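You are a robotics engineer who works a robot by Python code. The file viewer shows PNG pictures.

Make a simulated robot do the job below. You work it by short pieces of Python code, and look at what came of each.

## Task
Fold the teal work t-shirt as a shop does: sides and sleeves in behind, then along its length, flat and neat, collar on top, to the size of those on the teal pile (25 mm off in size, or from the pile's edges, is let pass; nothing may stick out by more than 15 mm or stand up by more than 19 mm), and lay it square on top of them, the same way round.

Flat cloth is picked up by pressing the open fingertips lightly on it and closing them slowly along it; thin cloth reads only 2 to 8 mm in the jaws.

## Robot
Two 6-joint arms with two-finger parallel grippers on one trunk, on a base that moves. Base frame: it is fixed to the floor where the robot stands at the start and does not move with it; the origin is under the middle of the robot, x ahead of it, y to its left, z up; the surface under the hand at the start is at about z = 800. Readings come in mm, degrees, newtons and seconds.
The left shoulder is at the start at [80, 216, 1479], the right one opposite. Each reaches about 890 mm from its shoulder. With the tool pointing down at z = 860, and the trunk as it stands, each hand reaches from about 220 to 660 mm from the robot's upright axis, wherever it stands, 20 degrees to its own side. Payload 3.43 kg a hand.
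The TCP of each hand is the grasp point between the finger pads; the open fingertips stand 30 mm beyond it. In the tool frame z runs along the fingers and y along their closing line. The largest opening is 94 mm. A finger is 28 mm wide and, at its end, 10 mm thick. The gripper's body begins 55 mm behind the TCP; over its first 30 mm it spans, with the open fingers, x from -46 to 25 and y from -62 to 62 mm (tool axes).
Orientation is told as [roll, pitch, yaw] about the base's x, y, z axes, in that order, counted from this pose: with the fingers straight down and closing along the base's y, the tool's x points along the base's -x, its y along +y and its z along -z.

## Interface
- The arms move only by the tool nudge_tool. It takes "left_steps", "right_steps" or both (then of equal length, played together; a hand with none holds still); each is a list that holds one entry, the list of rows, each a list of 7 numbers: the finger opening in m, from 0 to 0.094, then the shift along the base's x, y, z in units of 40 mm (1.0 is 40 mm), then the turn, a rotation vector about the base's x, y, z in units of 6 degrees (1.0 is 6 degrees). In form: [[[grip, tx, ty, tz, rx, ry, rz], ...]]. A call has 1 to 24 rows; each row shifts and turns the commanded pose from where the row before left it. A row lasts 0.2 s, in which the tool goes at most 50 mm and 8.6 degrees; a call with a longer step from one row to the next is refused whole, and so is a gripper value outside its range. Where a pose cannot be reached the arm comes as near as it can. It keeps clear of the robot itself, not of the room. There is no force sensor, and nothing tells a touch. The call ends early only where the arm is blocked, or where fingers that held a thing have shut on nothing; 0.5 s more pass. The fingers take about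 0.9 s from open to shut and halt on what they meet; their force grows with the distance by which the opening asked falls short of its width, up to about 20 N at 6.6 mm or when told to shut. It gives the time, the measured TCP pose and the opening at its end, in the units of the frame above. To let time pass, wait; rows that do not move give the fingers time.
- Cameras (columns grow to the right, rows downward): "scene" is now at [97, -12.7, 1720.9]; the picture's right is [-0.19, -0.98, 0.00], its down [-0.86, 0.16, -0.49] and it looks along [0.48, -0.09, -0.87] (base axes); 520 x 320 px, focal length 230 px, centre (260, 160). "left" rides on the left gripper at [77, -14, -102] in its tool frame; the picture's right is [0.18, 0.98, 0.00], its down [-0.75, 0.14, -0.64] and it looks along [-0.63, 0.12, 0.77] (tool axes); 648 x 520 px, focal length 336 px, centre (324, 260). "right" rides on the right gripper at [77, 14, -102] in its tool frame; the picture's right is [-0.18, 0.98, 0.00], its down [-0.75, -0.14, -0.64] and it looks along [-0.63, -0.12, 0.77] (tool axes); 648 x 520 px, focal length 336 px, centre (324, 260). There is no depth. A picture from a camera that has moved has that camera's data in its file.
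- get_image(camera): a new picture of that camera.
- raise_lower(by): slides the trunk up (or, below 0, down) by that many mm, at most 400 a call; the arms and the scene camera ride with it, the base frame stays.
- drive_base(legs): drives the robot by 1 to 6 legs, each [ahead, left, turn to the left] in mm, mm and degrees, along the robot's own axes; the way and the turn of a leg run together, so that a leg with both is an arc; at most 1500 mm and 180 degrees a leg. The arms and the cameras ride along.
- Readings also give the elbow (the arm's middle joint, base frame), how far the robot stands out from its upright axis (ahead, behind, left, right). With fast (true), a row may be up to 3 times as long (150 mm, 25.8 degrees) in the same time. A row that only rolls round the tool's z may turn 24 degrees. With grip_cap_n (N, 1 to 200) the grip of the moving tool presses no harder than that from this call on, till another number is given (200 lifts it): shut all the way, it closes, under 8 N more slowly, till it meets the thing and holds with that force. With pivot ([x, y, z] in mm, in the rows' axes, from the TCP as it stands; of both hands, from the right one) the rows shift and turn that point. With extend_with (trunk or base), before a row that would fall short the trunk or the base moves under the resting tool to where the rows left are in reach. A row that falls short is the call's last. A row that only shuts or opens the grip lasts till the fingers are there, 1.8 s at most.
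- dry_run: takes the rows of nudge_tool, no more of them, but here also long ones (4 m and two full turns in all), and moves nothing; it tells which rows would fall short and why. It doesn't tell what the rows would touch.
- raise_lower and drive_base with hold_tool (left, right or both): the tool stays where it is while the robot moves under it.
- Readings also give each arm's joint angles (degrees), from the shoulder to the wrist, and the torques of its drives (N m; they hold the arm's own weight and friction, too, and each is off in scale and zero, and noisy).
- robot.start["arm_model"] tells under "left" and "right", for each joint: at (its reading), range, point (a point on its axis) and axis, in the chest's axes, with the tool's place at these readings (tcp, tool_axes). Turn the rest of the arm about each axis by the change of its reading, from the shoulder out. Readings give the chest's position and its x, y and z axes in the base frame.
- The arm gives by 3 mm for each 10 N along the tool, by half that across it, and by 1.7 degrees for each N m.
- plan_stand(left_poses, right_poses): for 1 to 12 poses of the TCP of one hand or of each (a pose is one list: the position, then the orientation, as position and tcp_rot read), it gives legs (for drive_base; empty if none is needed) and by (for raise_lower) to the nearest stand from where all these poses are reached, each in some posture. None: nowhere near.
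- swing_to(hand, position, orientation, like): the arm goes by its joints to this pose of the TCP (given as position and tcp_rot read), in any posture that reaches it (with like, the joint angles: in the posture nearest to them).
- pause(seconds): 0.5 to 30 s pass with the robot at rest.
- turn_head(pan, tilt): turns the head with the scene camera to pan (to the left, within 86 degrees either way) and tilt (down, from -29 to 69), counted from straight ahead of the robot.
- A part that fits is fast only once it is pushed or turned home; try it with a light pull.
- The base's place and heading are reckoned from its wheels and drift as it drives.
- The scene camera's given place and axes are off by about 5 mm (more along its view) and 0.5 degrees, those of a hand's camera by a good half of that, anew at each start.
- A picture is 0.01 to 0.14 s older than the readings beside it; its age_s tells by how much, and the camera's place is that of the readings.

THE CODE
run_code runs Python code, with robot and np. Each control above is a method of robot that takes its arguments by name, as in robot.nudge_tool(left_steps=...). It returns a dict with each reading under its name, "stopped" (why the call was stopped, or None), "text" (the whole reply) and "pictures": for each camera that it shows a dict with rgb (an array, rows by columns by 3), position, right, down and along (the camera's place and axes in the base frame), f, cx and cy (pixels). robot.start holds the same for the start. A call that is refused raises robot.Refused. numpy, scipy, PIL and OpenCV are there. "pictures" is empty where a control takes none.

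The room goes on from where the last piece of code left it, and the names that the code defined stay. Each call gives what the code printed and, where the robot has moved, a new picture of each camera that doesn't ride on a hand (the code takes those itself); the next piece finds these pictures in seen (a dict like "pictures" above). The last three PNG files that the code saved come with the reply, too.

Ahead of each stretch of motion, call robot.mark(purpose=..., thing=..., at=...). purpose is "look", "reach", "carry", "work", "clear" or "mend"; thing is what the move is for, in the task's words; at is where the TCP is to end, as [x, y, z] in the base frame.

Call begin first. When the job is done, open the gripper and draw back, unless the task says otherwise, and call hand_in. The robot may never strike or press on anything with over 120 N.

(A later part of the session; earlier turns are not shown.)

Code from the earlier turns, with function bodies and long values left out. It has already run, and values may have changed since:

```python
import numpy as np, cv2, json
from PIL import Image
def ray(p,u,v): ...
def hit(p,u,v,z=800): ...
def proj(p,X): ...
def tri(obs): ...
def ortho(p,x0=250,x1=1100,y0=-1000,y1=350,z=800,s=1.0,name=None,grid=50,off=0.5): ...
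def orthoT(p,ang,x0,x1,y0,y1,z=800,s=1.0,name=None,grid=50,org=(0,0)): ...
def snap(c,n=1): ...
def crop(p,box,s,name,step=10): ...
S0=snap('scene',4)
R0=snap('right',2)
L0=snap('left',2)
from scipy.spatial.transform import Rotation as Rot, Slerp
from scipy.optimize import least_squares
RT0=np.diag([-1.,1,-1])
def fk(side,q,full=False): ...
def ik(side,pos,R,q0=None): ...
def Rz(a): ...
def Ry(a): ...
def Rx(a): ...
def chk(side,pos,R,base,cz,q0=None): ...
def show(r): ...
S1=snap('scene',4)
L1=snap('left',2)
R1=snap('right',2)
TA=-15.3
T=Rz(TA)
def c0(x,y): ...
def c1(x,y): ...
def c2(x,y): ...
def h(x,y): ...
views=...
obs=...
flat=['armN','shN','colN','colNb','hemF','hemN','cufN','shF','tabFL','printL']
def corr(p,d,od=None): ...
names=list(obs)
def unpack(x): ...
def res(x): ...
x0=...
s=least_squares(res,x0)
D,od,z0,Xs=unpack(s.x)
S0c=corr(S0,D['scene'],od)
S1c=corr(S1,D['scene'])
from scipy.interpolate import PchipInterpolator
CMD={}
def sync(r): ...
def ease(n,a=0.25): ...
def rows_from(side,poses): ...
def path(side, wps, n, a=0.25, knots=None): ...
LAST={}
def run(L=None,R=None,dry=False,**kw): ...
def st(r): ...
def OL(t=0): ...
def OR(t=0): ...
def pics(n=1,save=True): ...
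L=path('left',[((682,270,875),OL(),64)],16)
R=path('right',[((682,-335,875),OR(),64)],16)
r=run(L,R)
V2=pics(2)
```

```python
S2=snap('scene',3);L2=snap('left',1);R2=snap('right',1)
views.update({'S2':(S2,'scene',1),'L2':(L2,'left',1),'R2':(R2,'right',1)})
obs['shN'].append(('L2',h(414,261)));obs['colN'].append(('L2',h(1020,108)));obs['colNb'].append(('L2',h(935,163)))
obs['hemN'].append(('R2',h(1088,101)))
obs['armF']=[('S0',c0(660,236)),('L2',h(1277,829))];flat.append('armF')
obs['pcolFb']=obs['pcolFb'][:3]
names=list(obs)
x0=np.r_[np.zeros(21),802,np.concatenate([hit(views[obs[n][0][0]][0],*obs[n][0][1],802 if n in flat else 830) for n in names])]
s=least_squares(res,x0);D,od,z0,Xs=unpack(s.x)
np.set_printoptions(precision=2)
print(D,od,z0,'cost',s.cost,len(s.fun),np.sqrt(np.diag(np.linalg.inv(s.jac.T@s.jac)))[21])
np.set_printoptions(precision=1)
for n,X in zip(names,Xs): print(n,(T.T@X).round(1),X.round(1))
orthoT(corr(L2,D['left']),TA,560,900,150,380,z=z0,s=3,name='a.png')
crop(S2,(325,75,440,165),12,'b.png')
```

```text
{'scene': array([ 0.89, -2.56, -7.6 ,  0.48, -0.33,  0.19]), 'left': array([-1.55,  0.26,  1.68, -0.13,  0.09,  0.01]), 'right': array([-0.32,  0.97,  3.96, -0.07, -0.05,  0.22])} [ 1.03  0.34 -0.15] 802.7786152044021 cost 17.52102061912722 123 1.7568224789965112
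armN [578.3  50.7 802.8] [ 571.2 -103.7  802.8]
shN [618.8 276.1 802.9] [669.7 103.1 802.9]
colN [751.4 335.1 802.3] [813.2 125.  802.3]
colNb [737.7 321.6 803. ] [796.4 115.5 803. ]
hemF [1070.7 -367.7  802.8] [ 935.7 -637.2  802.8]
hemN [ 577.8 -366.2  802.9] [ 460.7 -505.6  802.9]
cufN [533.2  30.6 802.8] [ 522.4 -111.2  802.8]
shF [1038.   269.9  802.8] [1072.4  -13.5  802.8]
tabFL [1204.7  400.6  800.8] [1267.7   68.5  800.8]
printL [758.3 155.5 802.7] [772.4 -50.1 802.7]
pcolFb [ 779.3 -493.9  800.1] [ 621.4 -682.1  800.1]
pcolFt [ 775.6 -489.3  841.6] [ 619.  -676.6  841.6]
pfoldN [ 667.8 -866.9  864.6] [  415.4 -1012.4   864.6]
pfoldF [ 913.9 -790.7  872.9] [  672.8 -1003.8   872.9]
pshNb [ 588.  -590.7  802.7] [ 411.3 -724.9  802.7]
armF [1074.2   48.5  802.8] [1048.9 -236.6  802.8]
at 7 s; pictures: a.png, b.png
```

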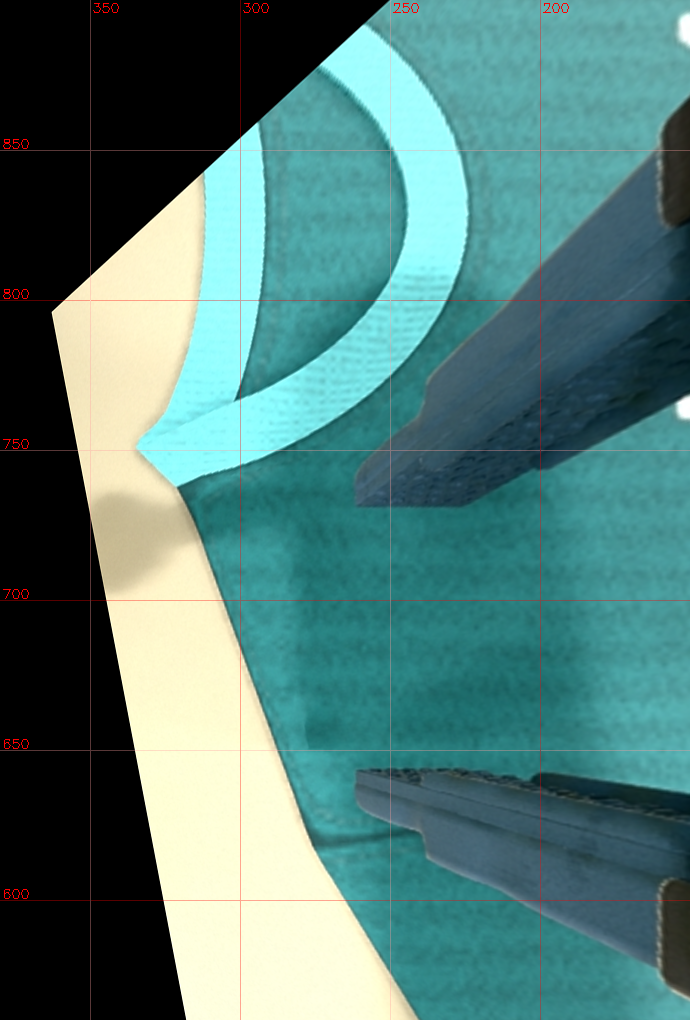

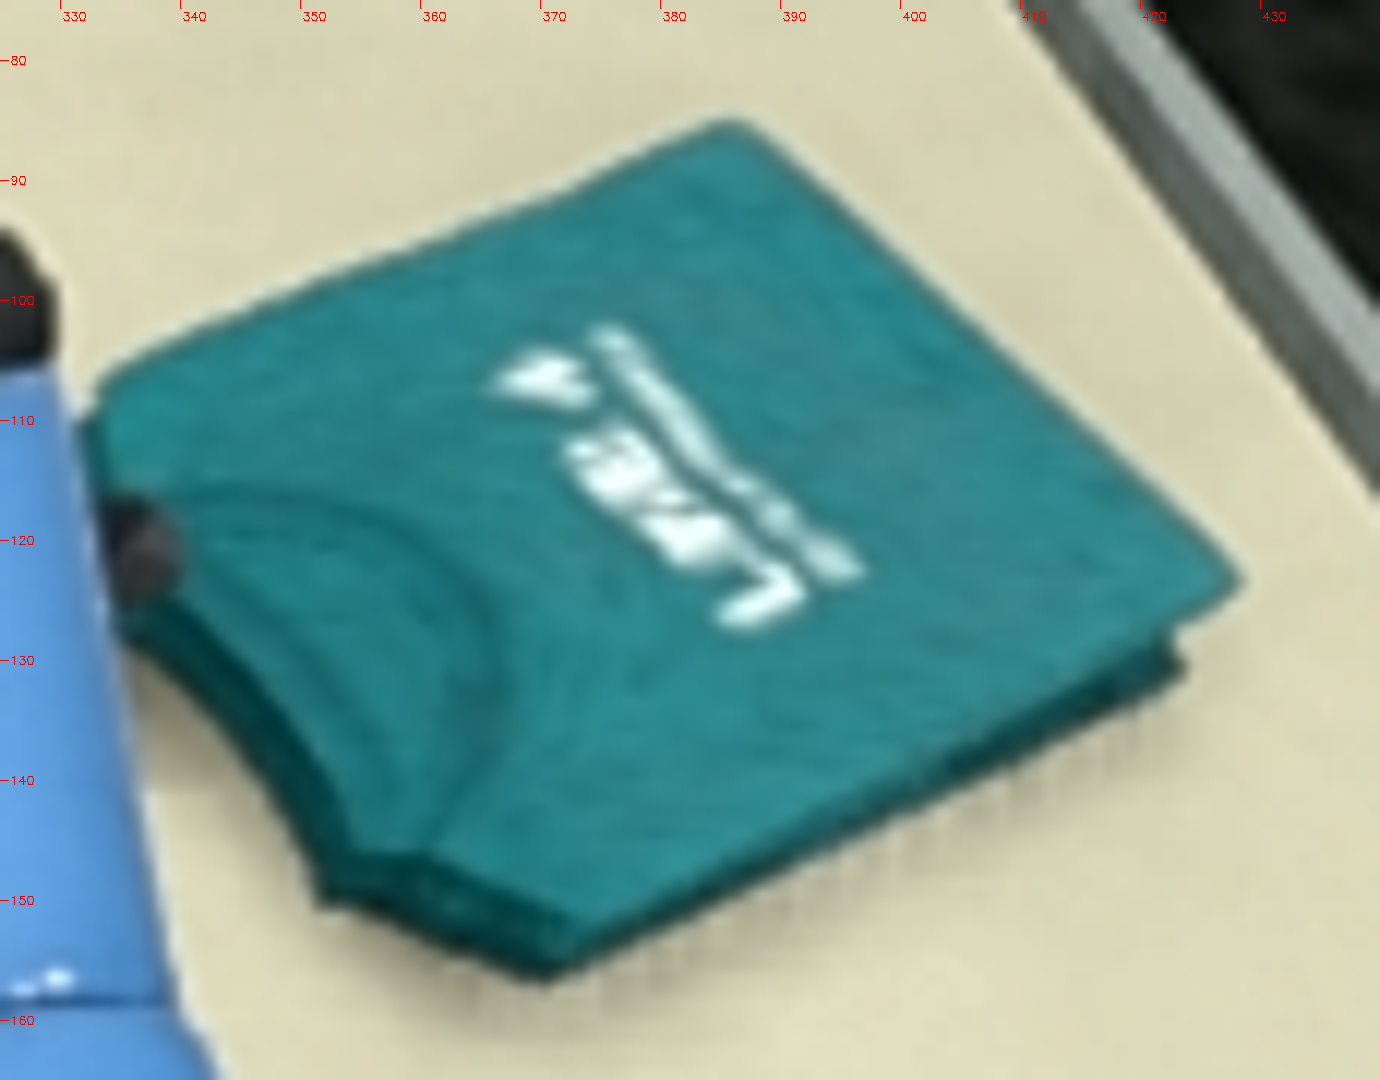

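```python
r=run(path('left',[((686,270,831),OL(),64)],6),path('right',[((684,-337,831),OR(),64)],6))
V=pics()
```

```text
left [685.6 270.3 832.6] err [-0.4  0.3  1.6] rot err [-0.3 -0.2  0. ] open 73.5 tq [-0.1, 11.82, -1.19, 3.53, -0.28, 0.02, -0.11]
right [ 683.5 -335.7  832.8] err [-0.5  1.3  1.8] rot err [-0.1  0.   0.1] open 63.4 tq [0.65, 15.65, 0.26, 6.88, -0.04, 0.1, 0.01]
t 9.4 chest [  92.7  -39.4 1389.1]
at 9 s; pictures: scene, l.png, r.png
```

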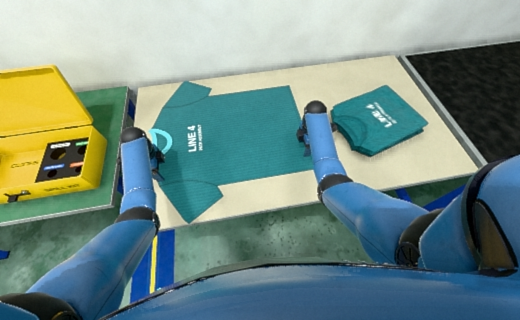

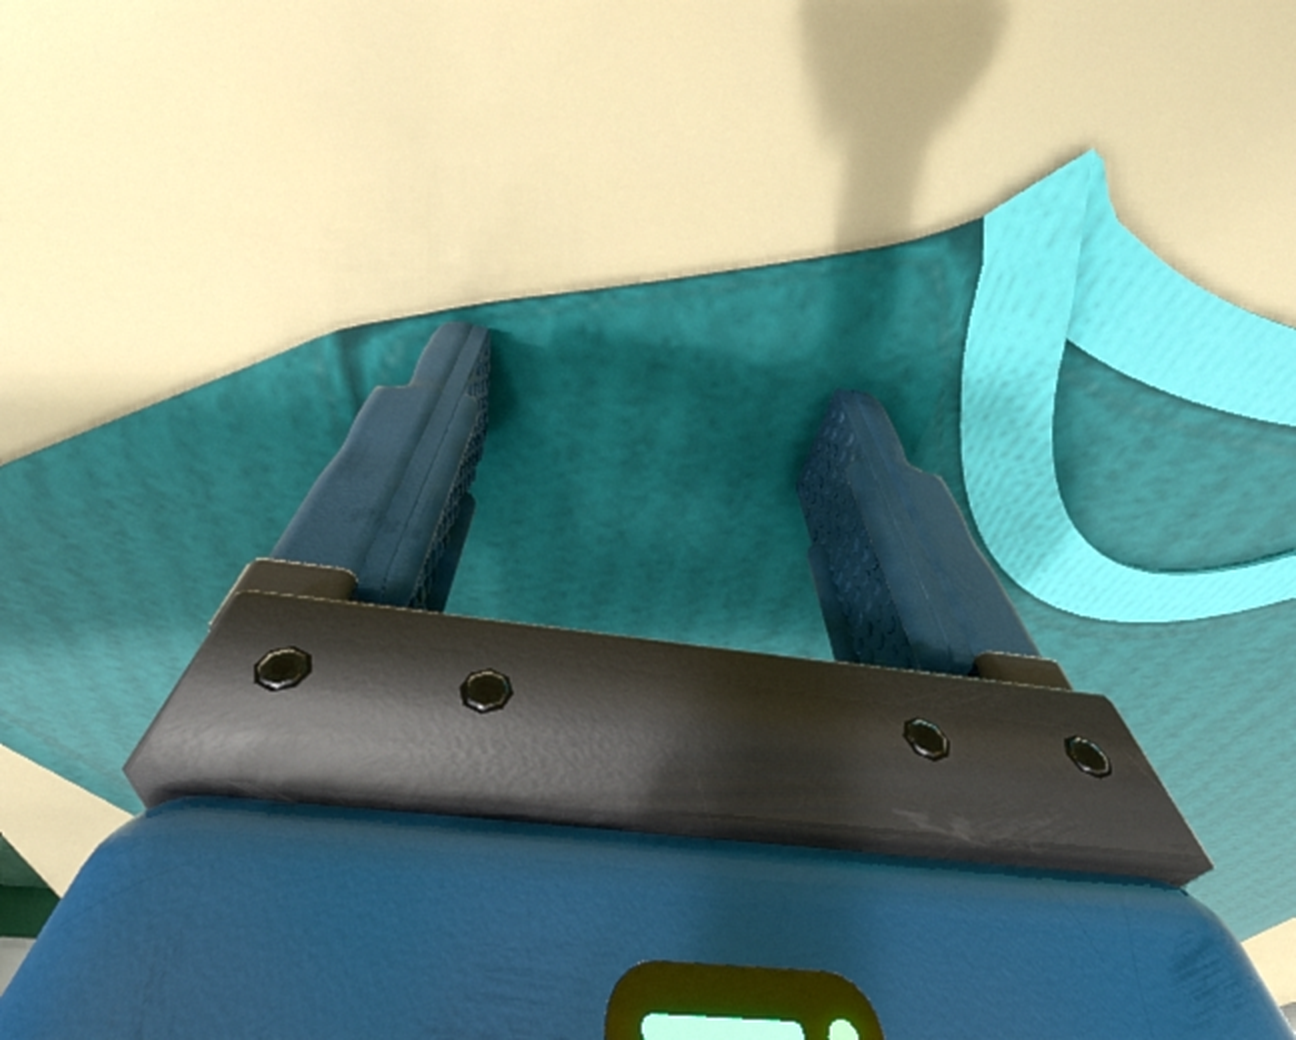

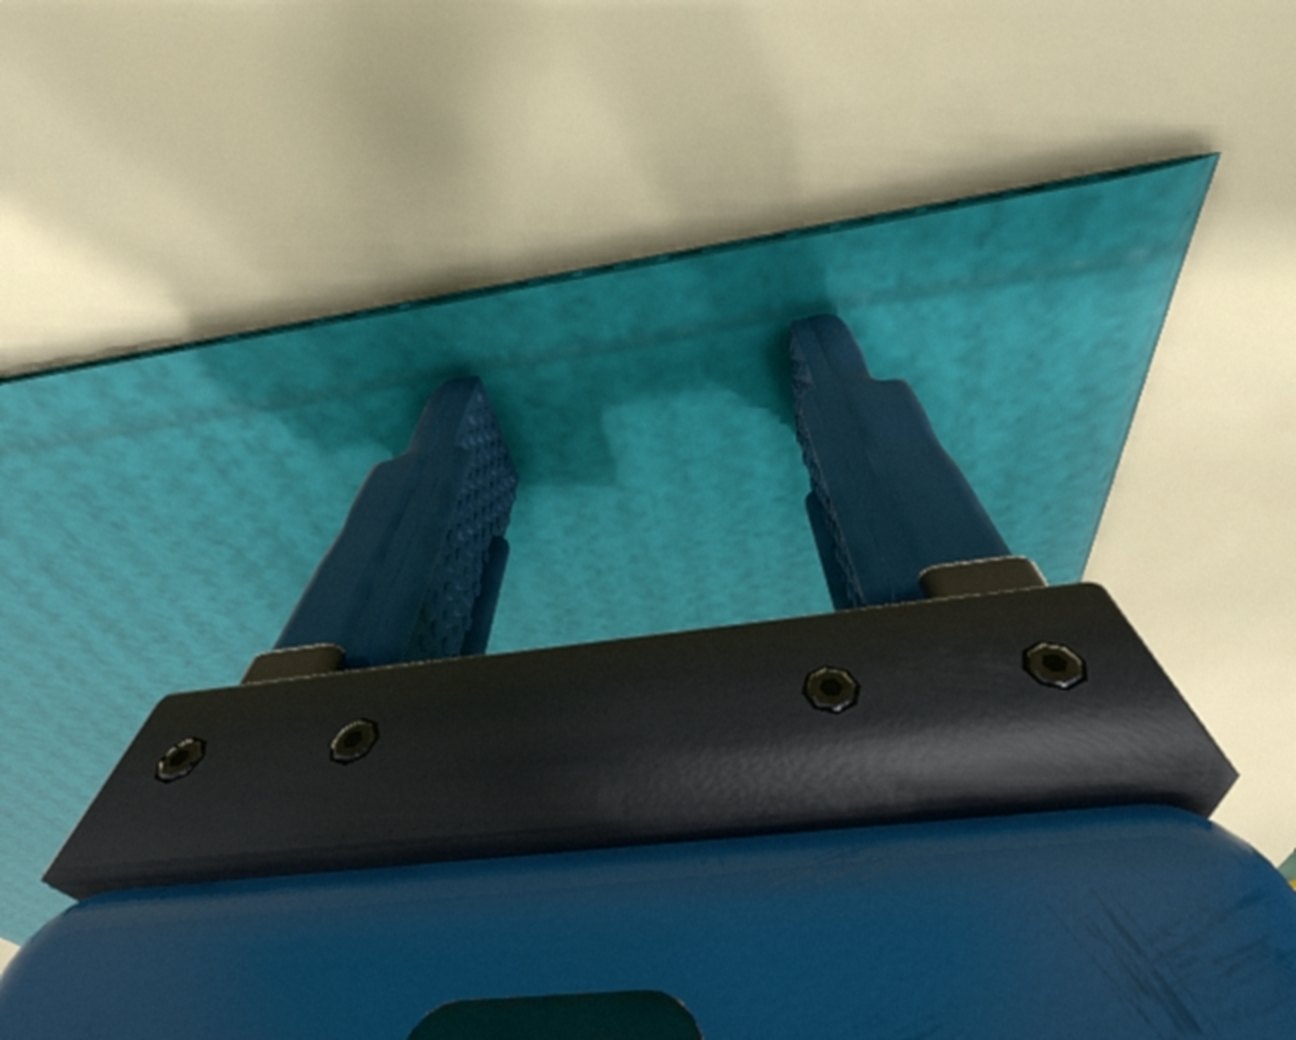

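```python
def closing(side,g0,n,dz=0,g1=0):
    p,R,g=CMD[side]
    return [(p+np.array([0,0,dz*min(1,(i+1)/2)]),R,g0+(g1-g0)*(i+1)/n) for i in range(n)]
r=run(closing('left',70,10,-0.6),closing('right',63,10,-0.8))
V=pics()
```

```text
left [685.9 270.1 832.6] err [-0.1  0.1  2.2] rot err [-0.2 -0.3  0. ] open 6.2 tq [-0.69, 11.82, -0.88, 3.24, -0.32, 0.22, 0.03]
right [ 683.8 -336.4  832.8] err [-0.2  0.6  2.6] rot err [ 0.1 -0.3  0.3] open 5.7 tq [0.81, 15.1, 0.37, 6.3, -0.09, 0.12, 0.03]
t 19.9 chest [  92.2  -39.6 1389.1]
at 20 s; pictures: scene, l.png, r.png
```

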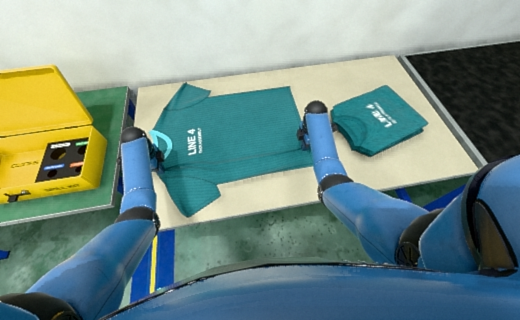

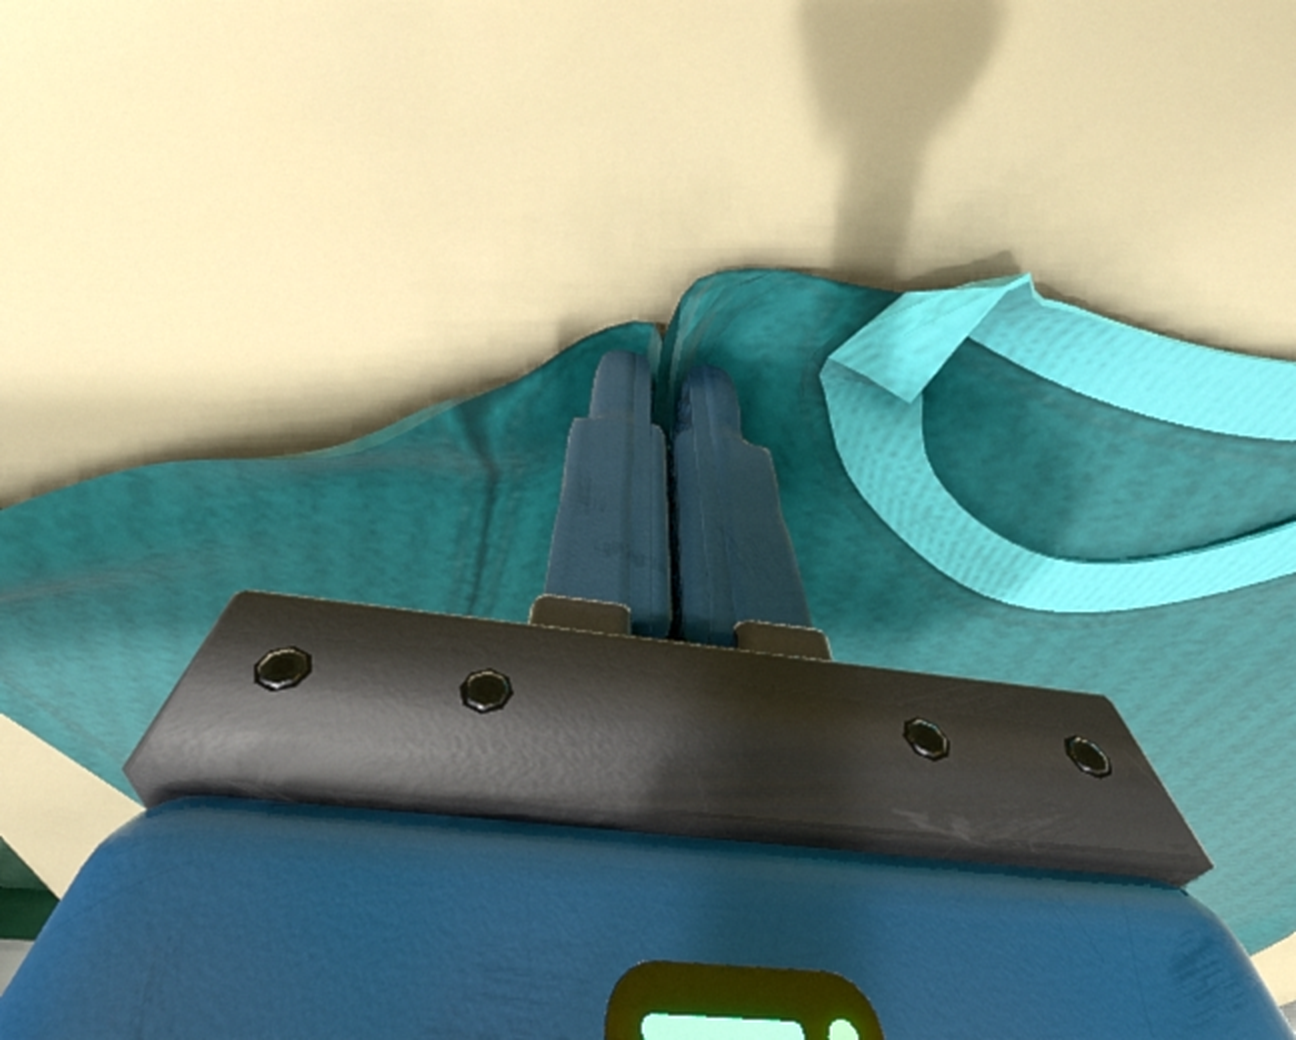

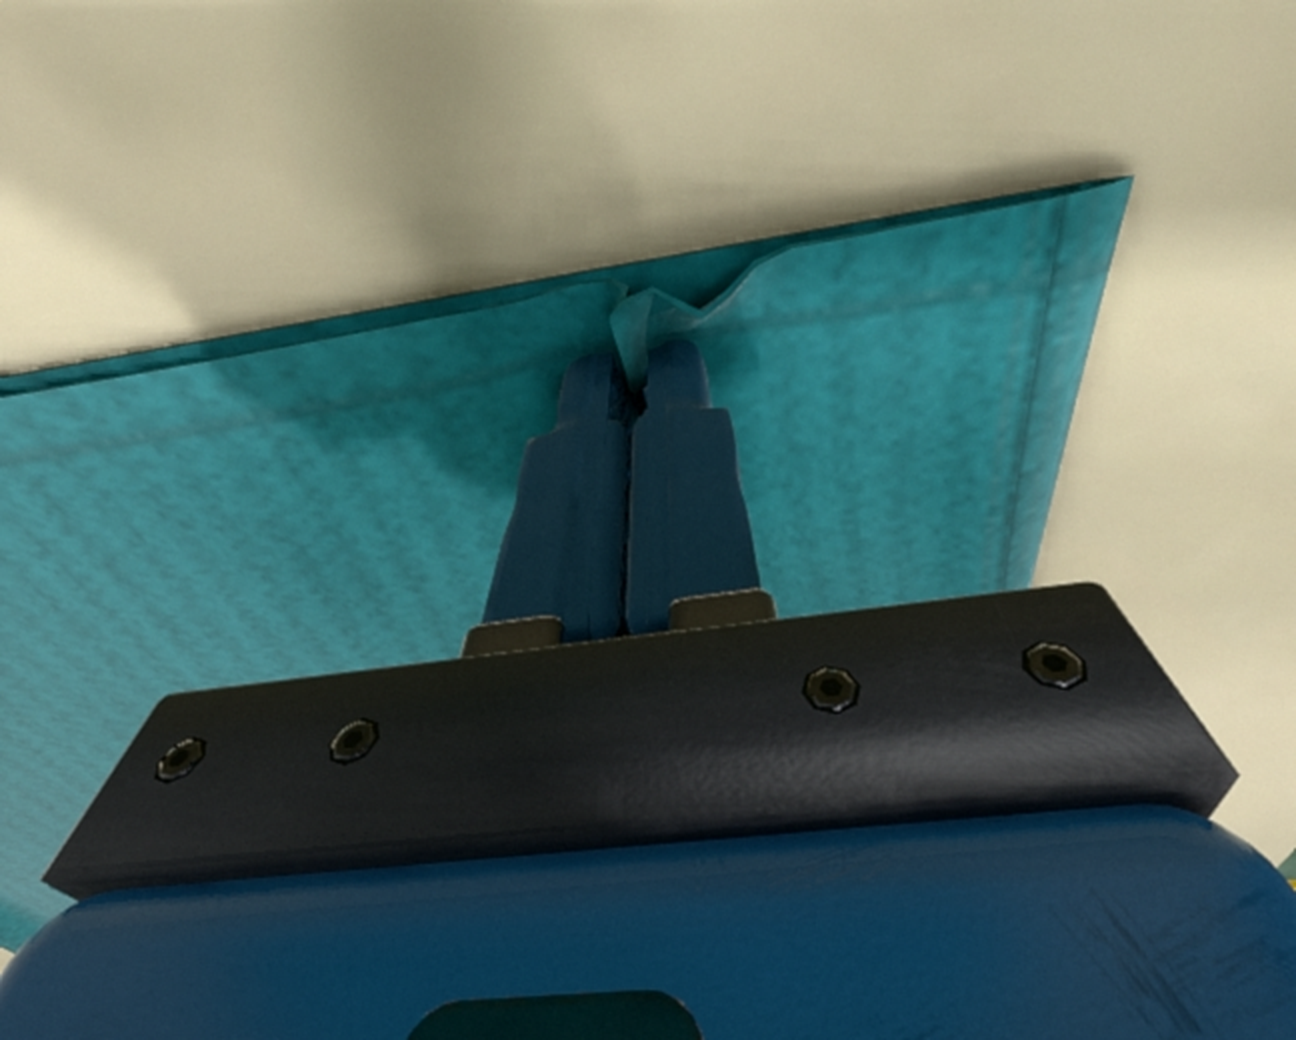

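```python
V=pics(3,save=False)
orthoT(V['scene'],TA,400,1250,-500,450,z=803,s=1.5,name='o1.png')
crop(V['right'],(220,90,460,240),6,'a.png',20)
crop(V['left'],(200,100,540,260),4,'b.png',20)
print(T.T@hit(V['right'],1132/2,177/2,802))
```

```text
[ 592.1 -365.7  802. ]
at 20 s; pictures: o1.png, a.png, b.png
```

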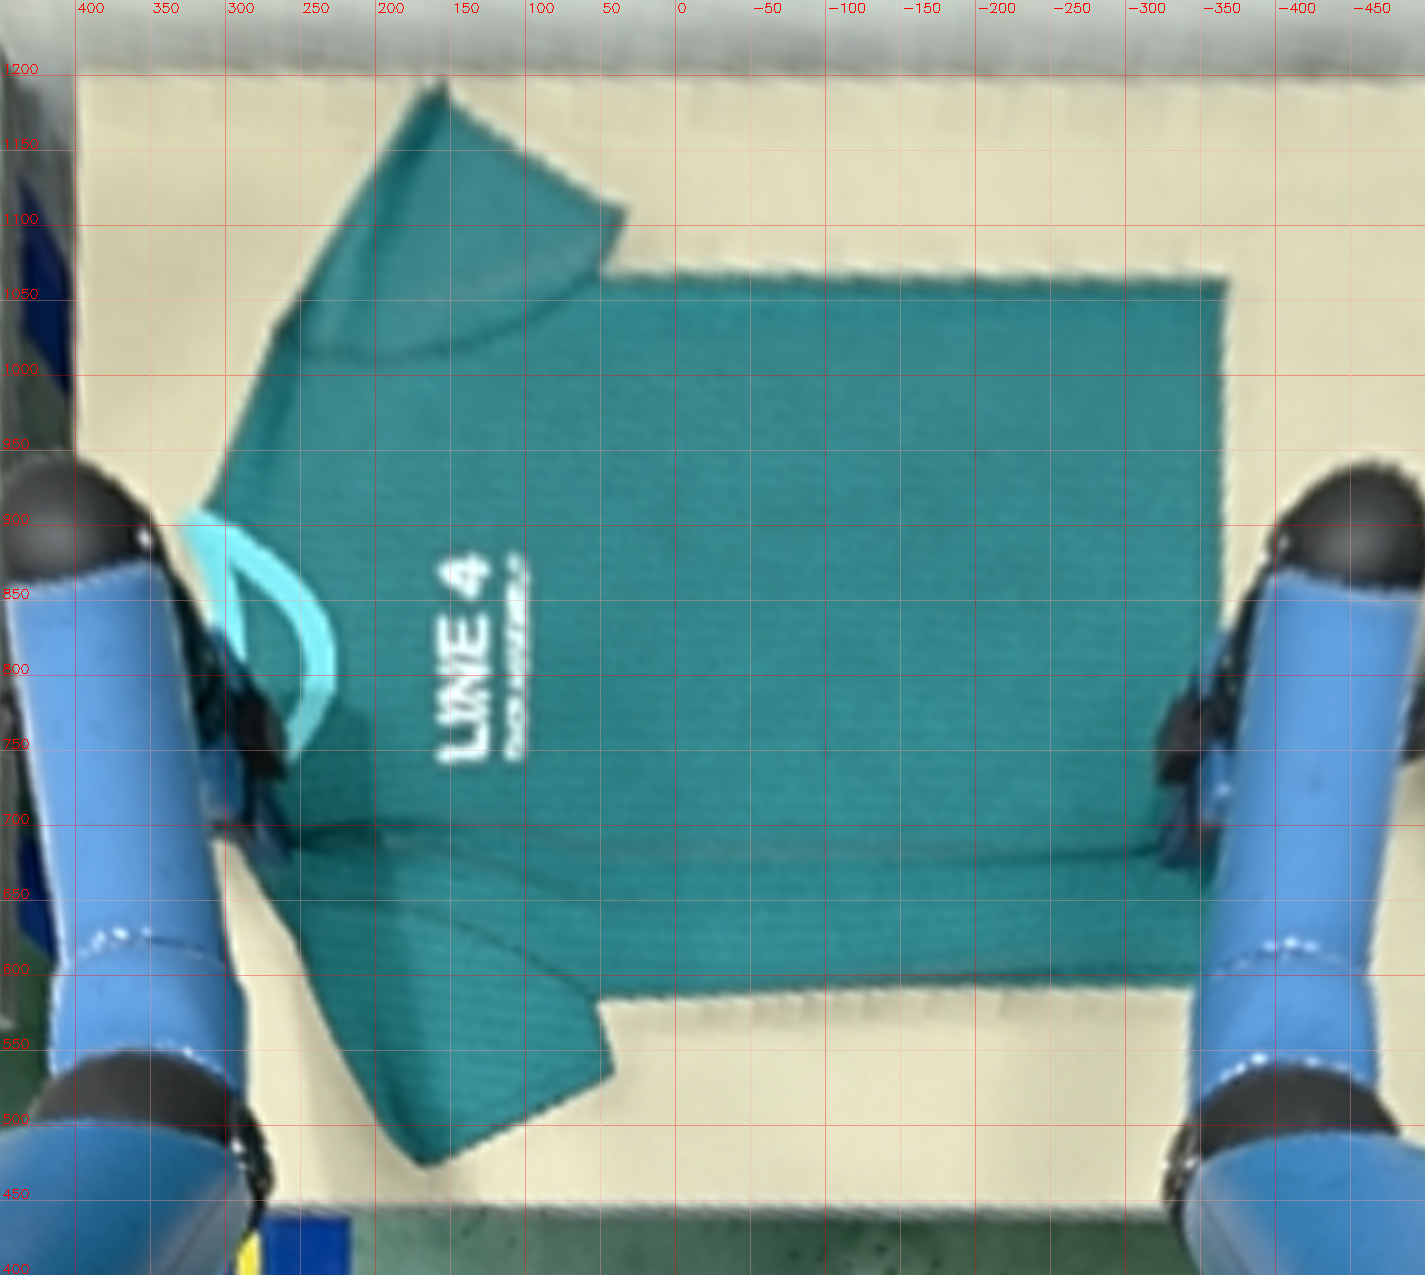

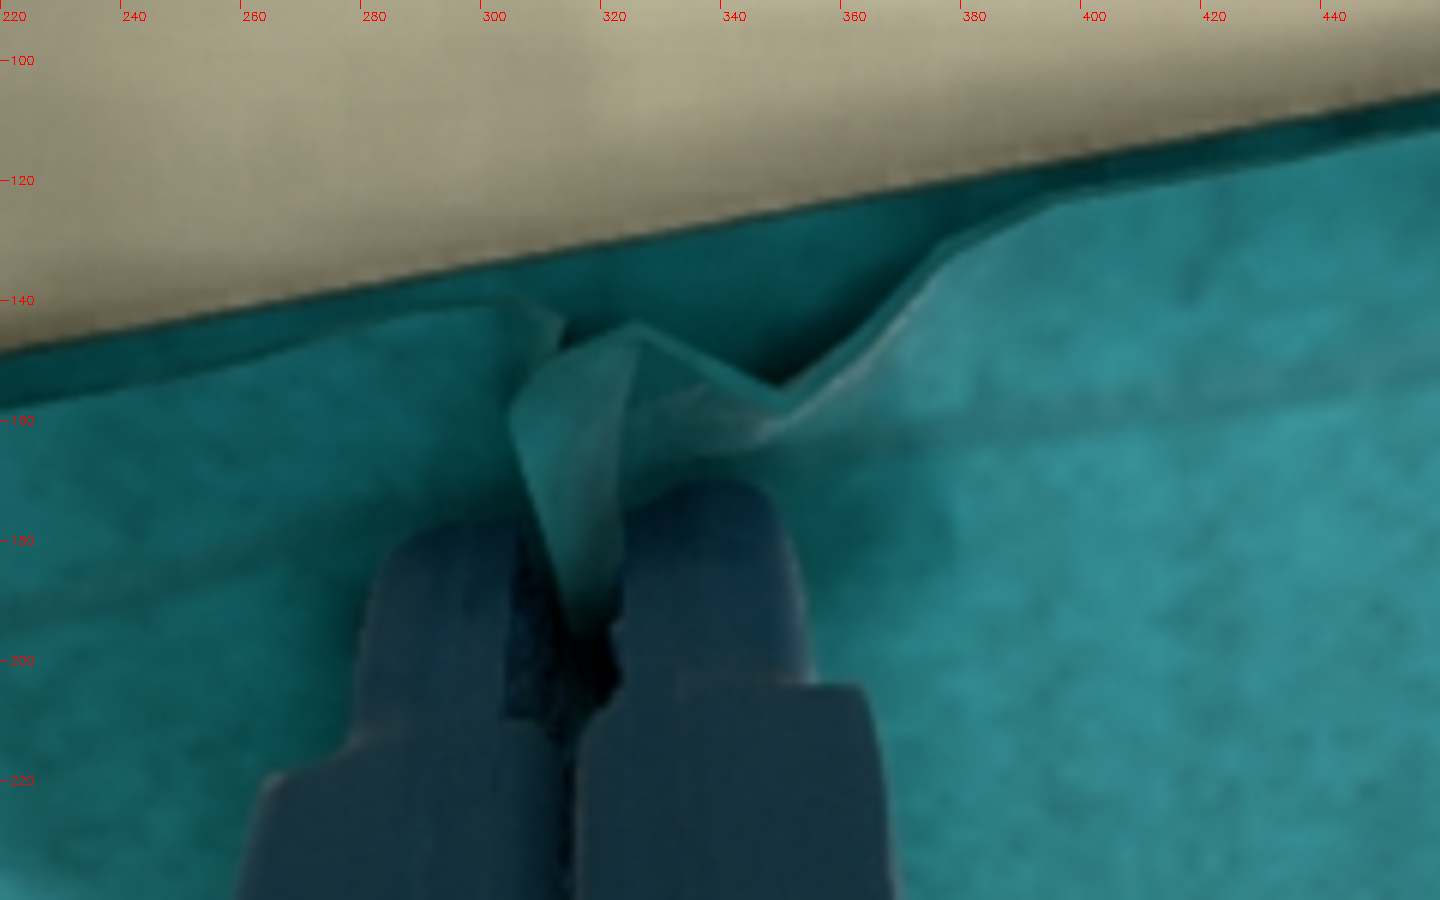

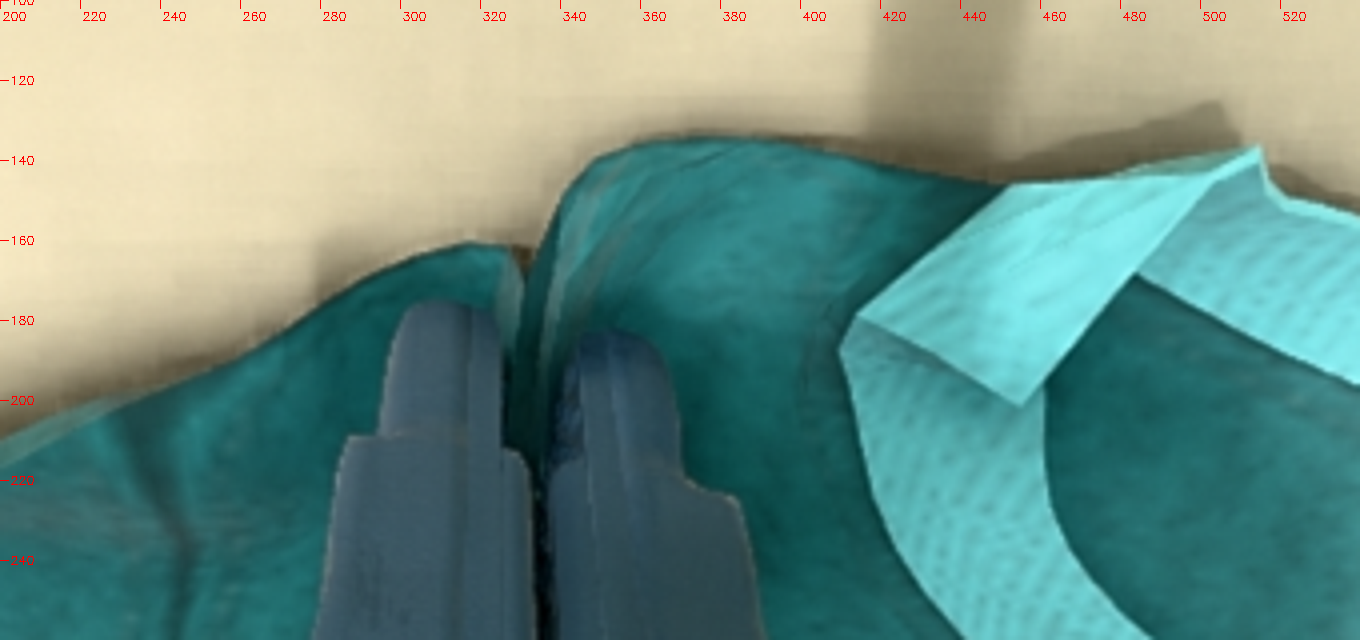

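```python
robot.mark(purpose='mend',thing='teal work t-shirt, hem: grip both layers',at=list(T@np.array([684,-359,832.])))
Rr=path('right',[((684,-324,830.6),OR(),0)],3,a=0)
sv=list(CMD['right']);CMD['right']=list(Rr[-1])
Rr+=path('right',[((684,-322,831),OR(),64)],7,a=0);CMD['right']=list(Rr[-1])
Rr+=path('right',[((684,-321.5,831.2),OR(),64)],3,a=0);CMD['right']=list(Rr[-1])
Rr+=path('right',[((684,-324,845),Rx(3)@OR(),64),((684,-358,848),Rx(10)@OR(),64)],6)
CMD['right']=sv
r=run(None,Rr)
V=pics(2)
orthoT(V['right'],TA,540,860,-420,-220,z=802,s=4,name='a.png',grid=20)
```

```text
left [686.1 270.  832.6] err [0.1 0.  2.2] rot err [-0.2 -0.3  0. ] open 6.2 tq [-0.82, 12.18, -1.33, 3.48, -0.16, 0.24, 0.01]
right [ 682.7 -357.2  848.3] err [-1.3  0.8  0.3] rot err [ 0.  -0.2  0.3] open 64.0 tq [0.15, 18.2, 0.34, 7.64, 0.16, 0.01, 0.05]
t 24.3 chest [  92.7  -39.9 1389.1]
at 24 s; pictures: scene, l.png, r.png, a.png
```

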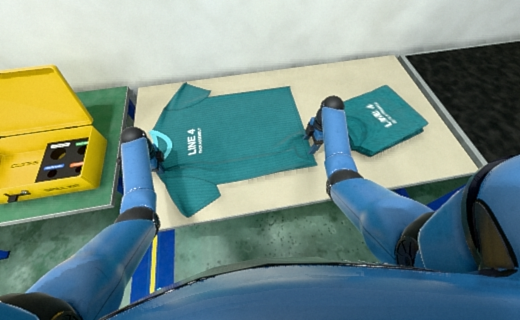

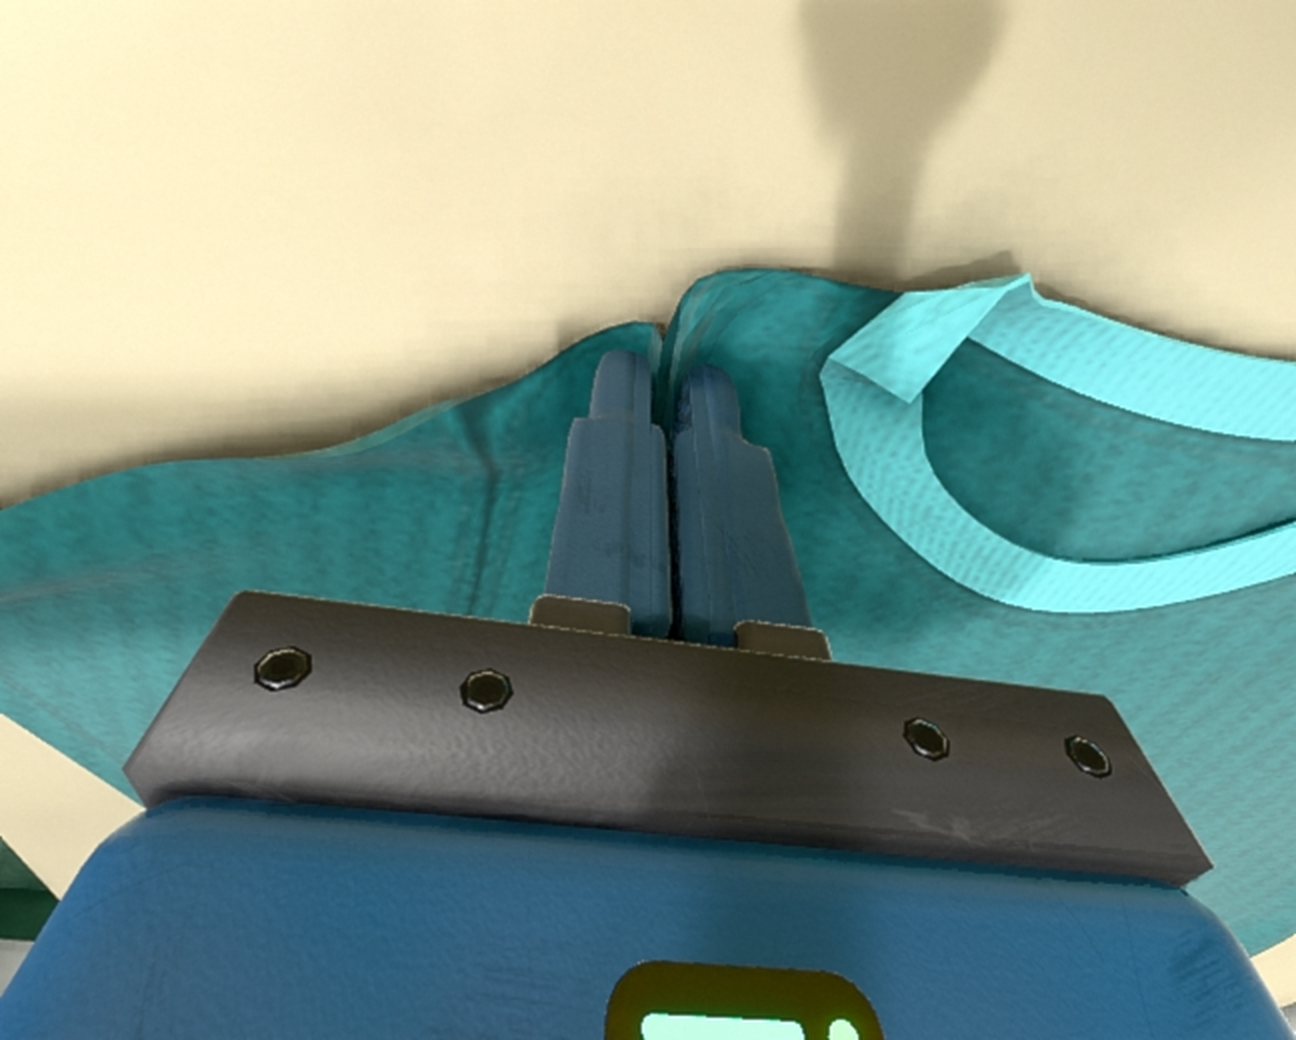

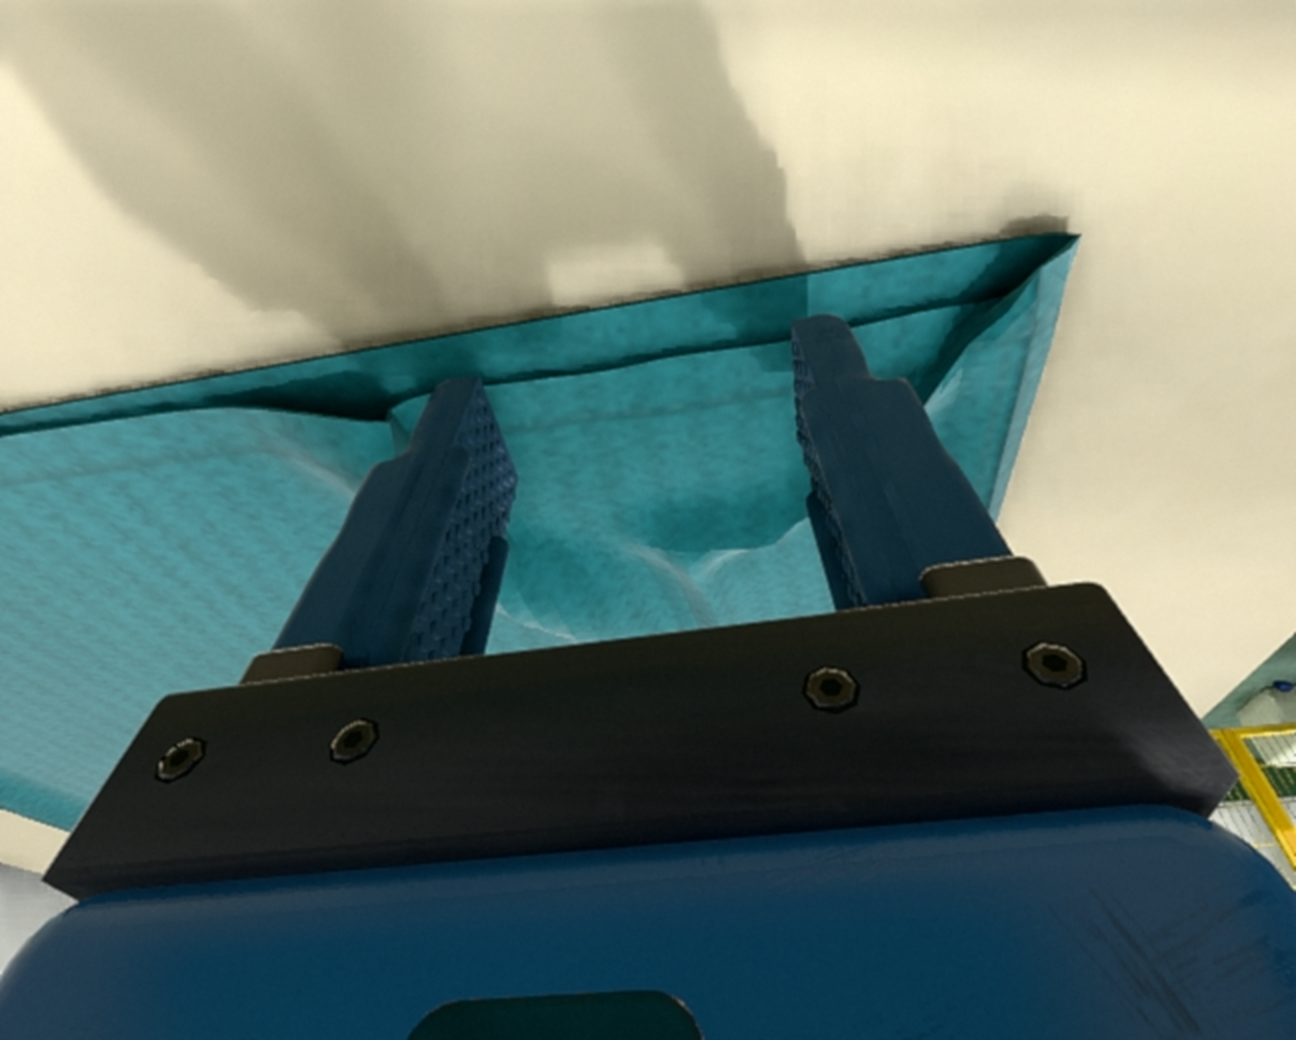

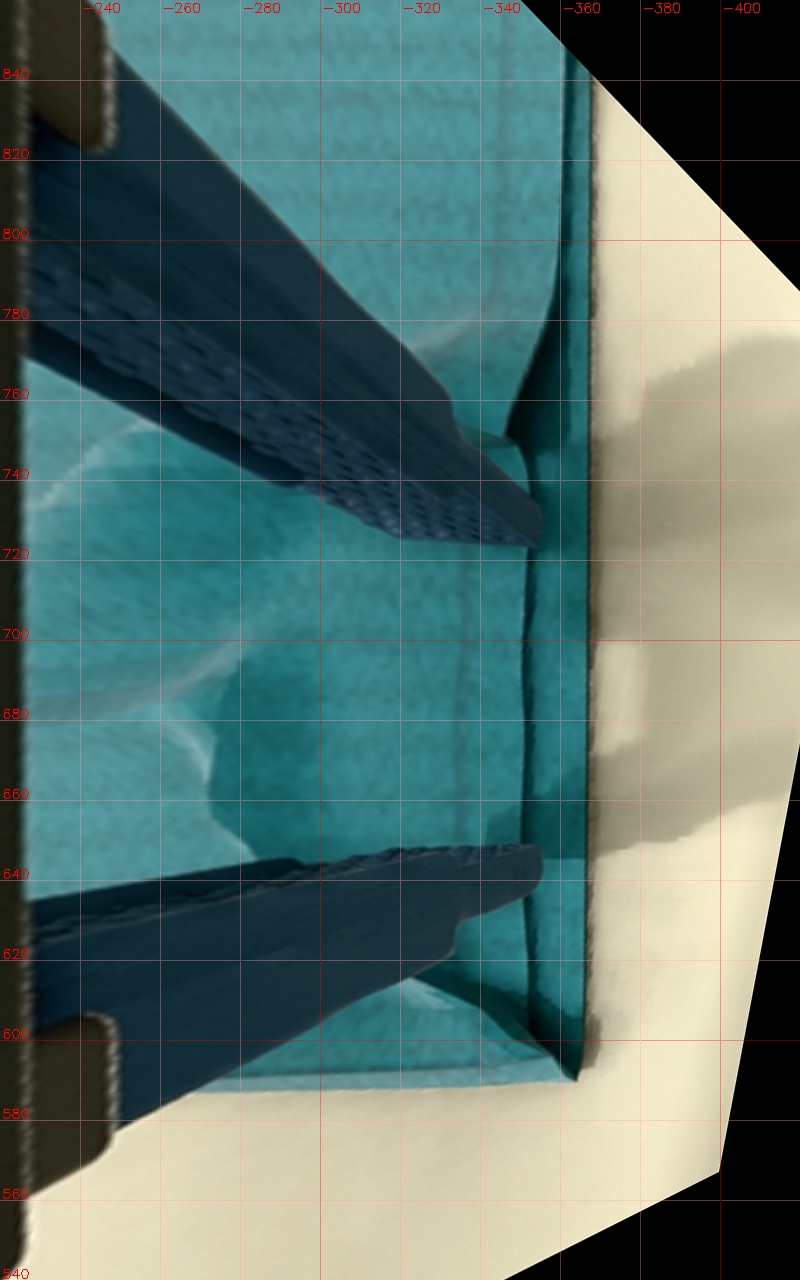

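```python
def seq(side,*segs):
    sv=list(CMD[side]);out=[]
    for sg in segs:
        out+=path(side,*sg);CMD[side]=list(out[-1])
    CMD[side]=sv;return out
Rr=seq('right',([((685,-358,831.3),Rx(10)@OR(),64)],4),([((685,-358,831.0),Rx(10)@OR(),64)],2,0),([((685,-357.5,830.6),Rx(10)@OR(),0)],12,0))
r=run(None,Rr)
V=pics(2)
crop(V['right'],(200,90,480,260),5,'a.png',20)
```

```text
left [686.  270.  832.7] err [-0.  -0.   2.3] rot err [-0.2 -0.4  0. ] open 6.2 tq [-0.6, 11.2, -1.13, 3.48, -0.26, 0.14, -0.03]
right [ 683.4 -356.8  833.6] err [-1.6  0.7  3. ] rot err [-0.3 -0.1 -0. ] open 6.8 tq [-0.02, 16.09, 0.36, 6.53, 0.26, 0.2, 0.01]
t 34.6 chest [  92.2  -39.7 1389.1]
at 35 s; pictures: scene, l.png, r.png, a.png
```

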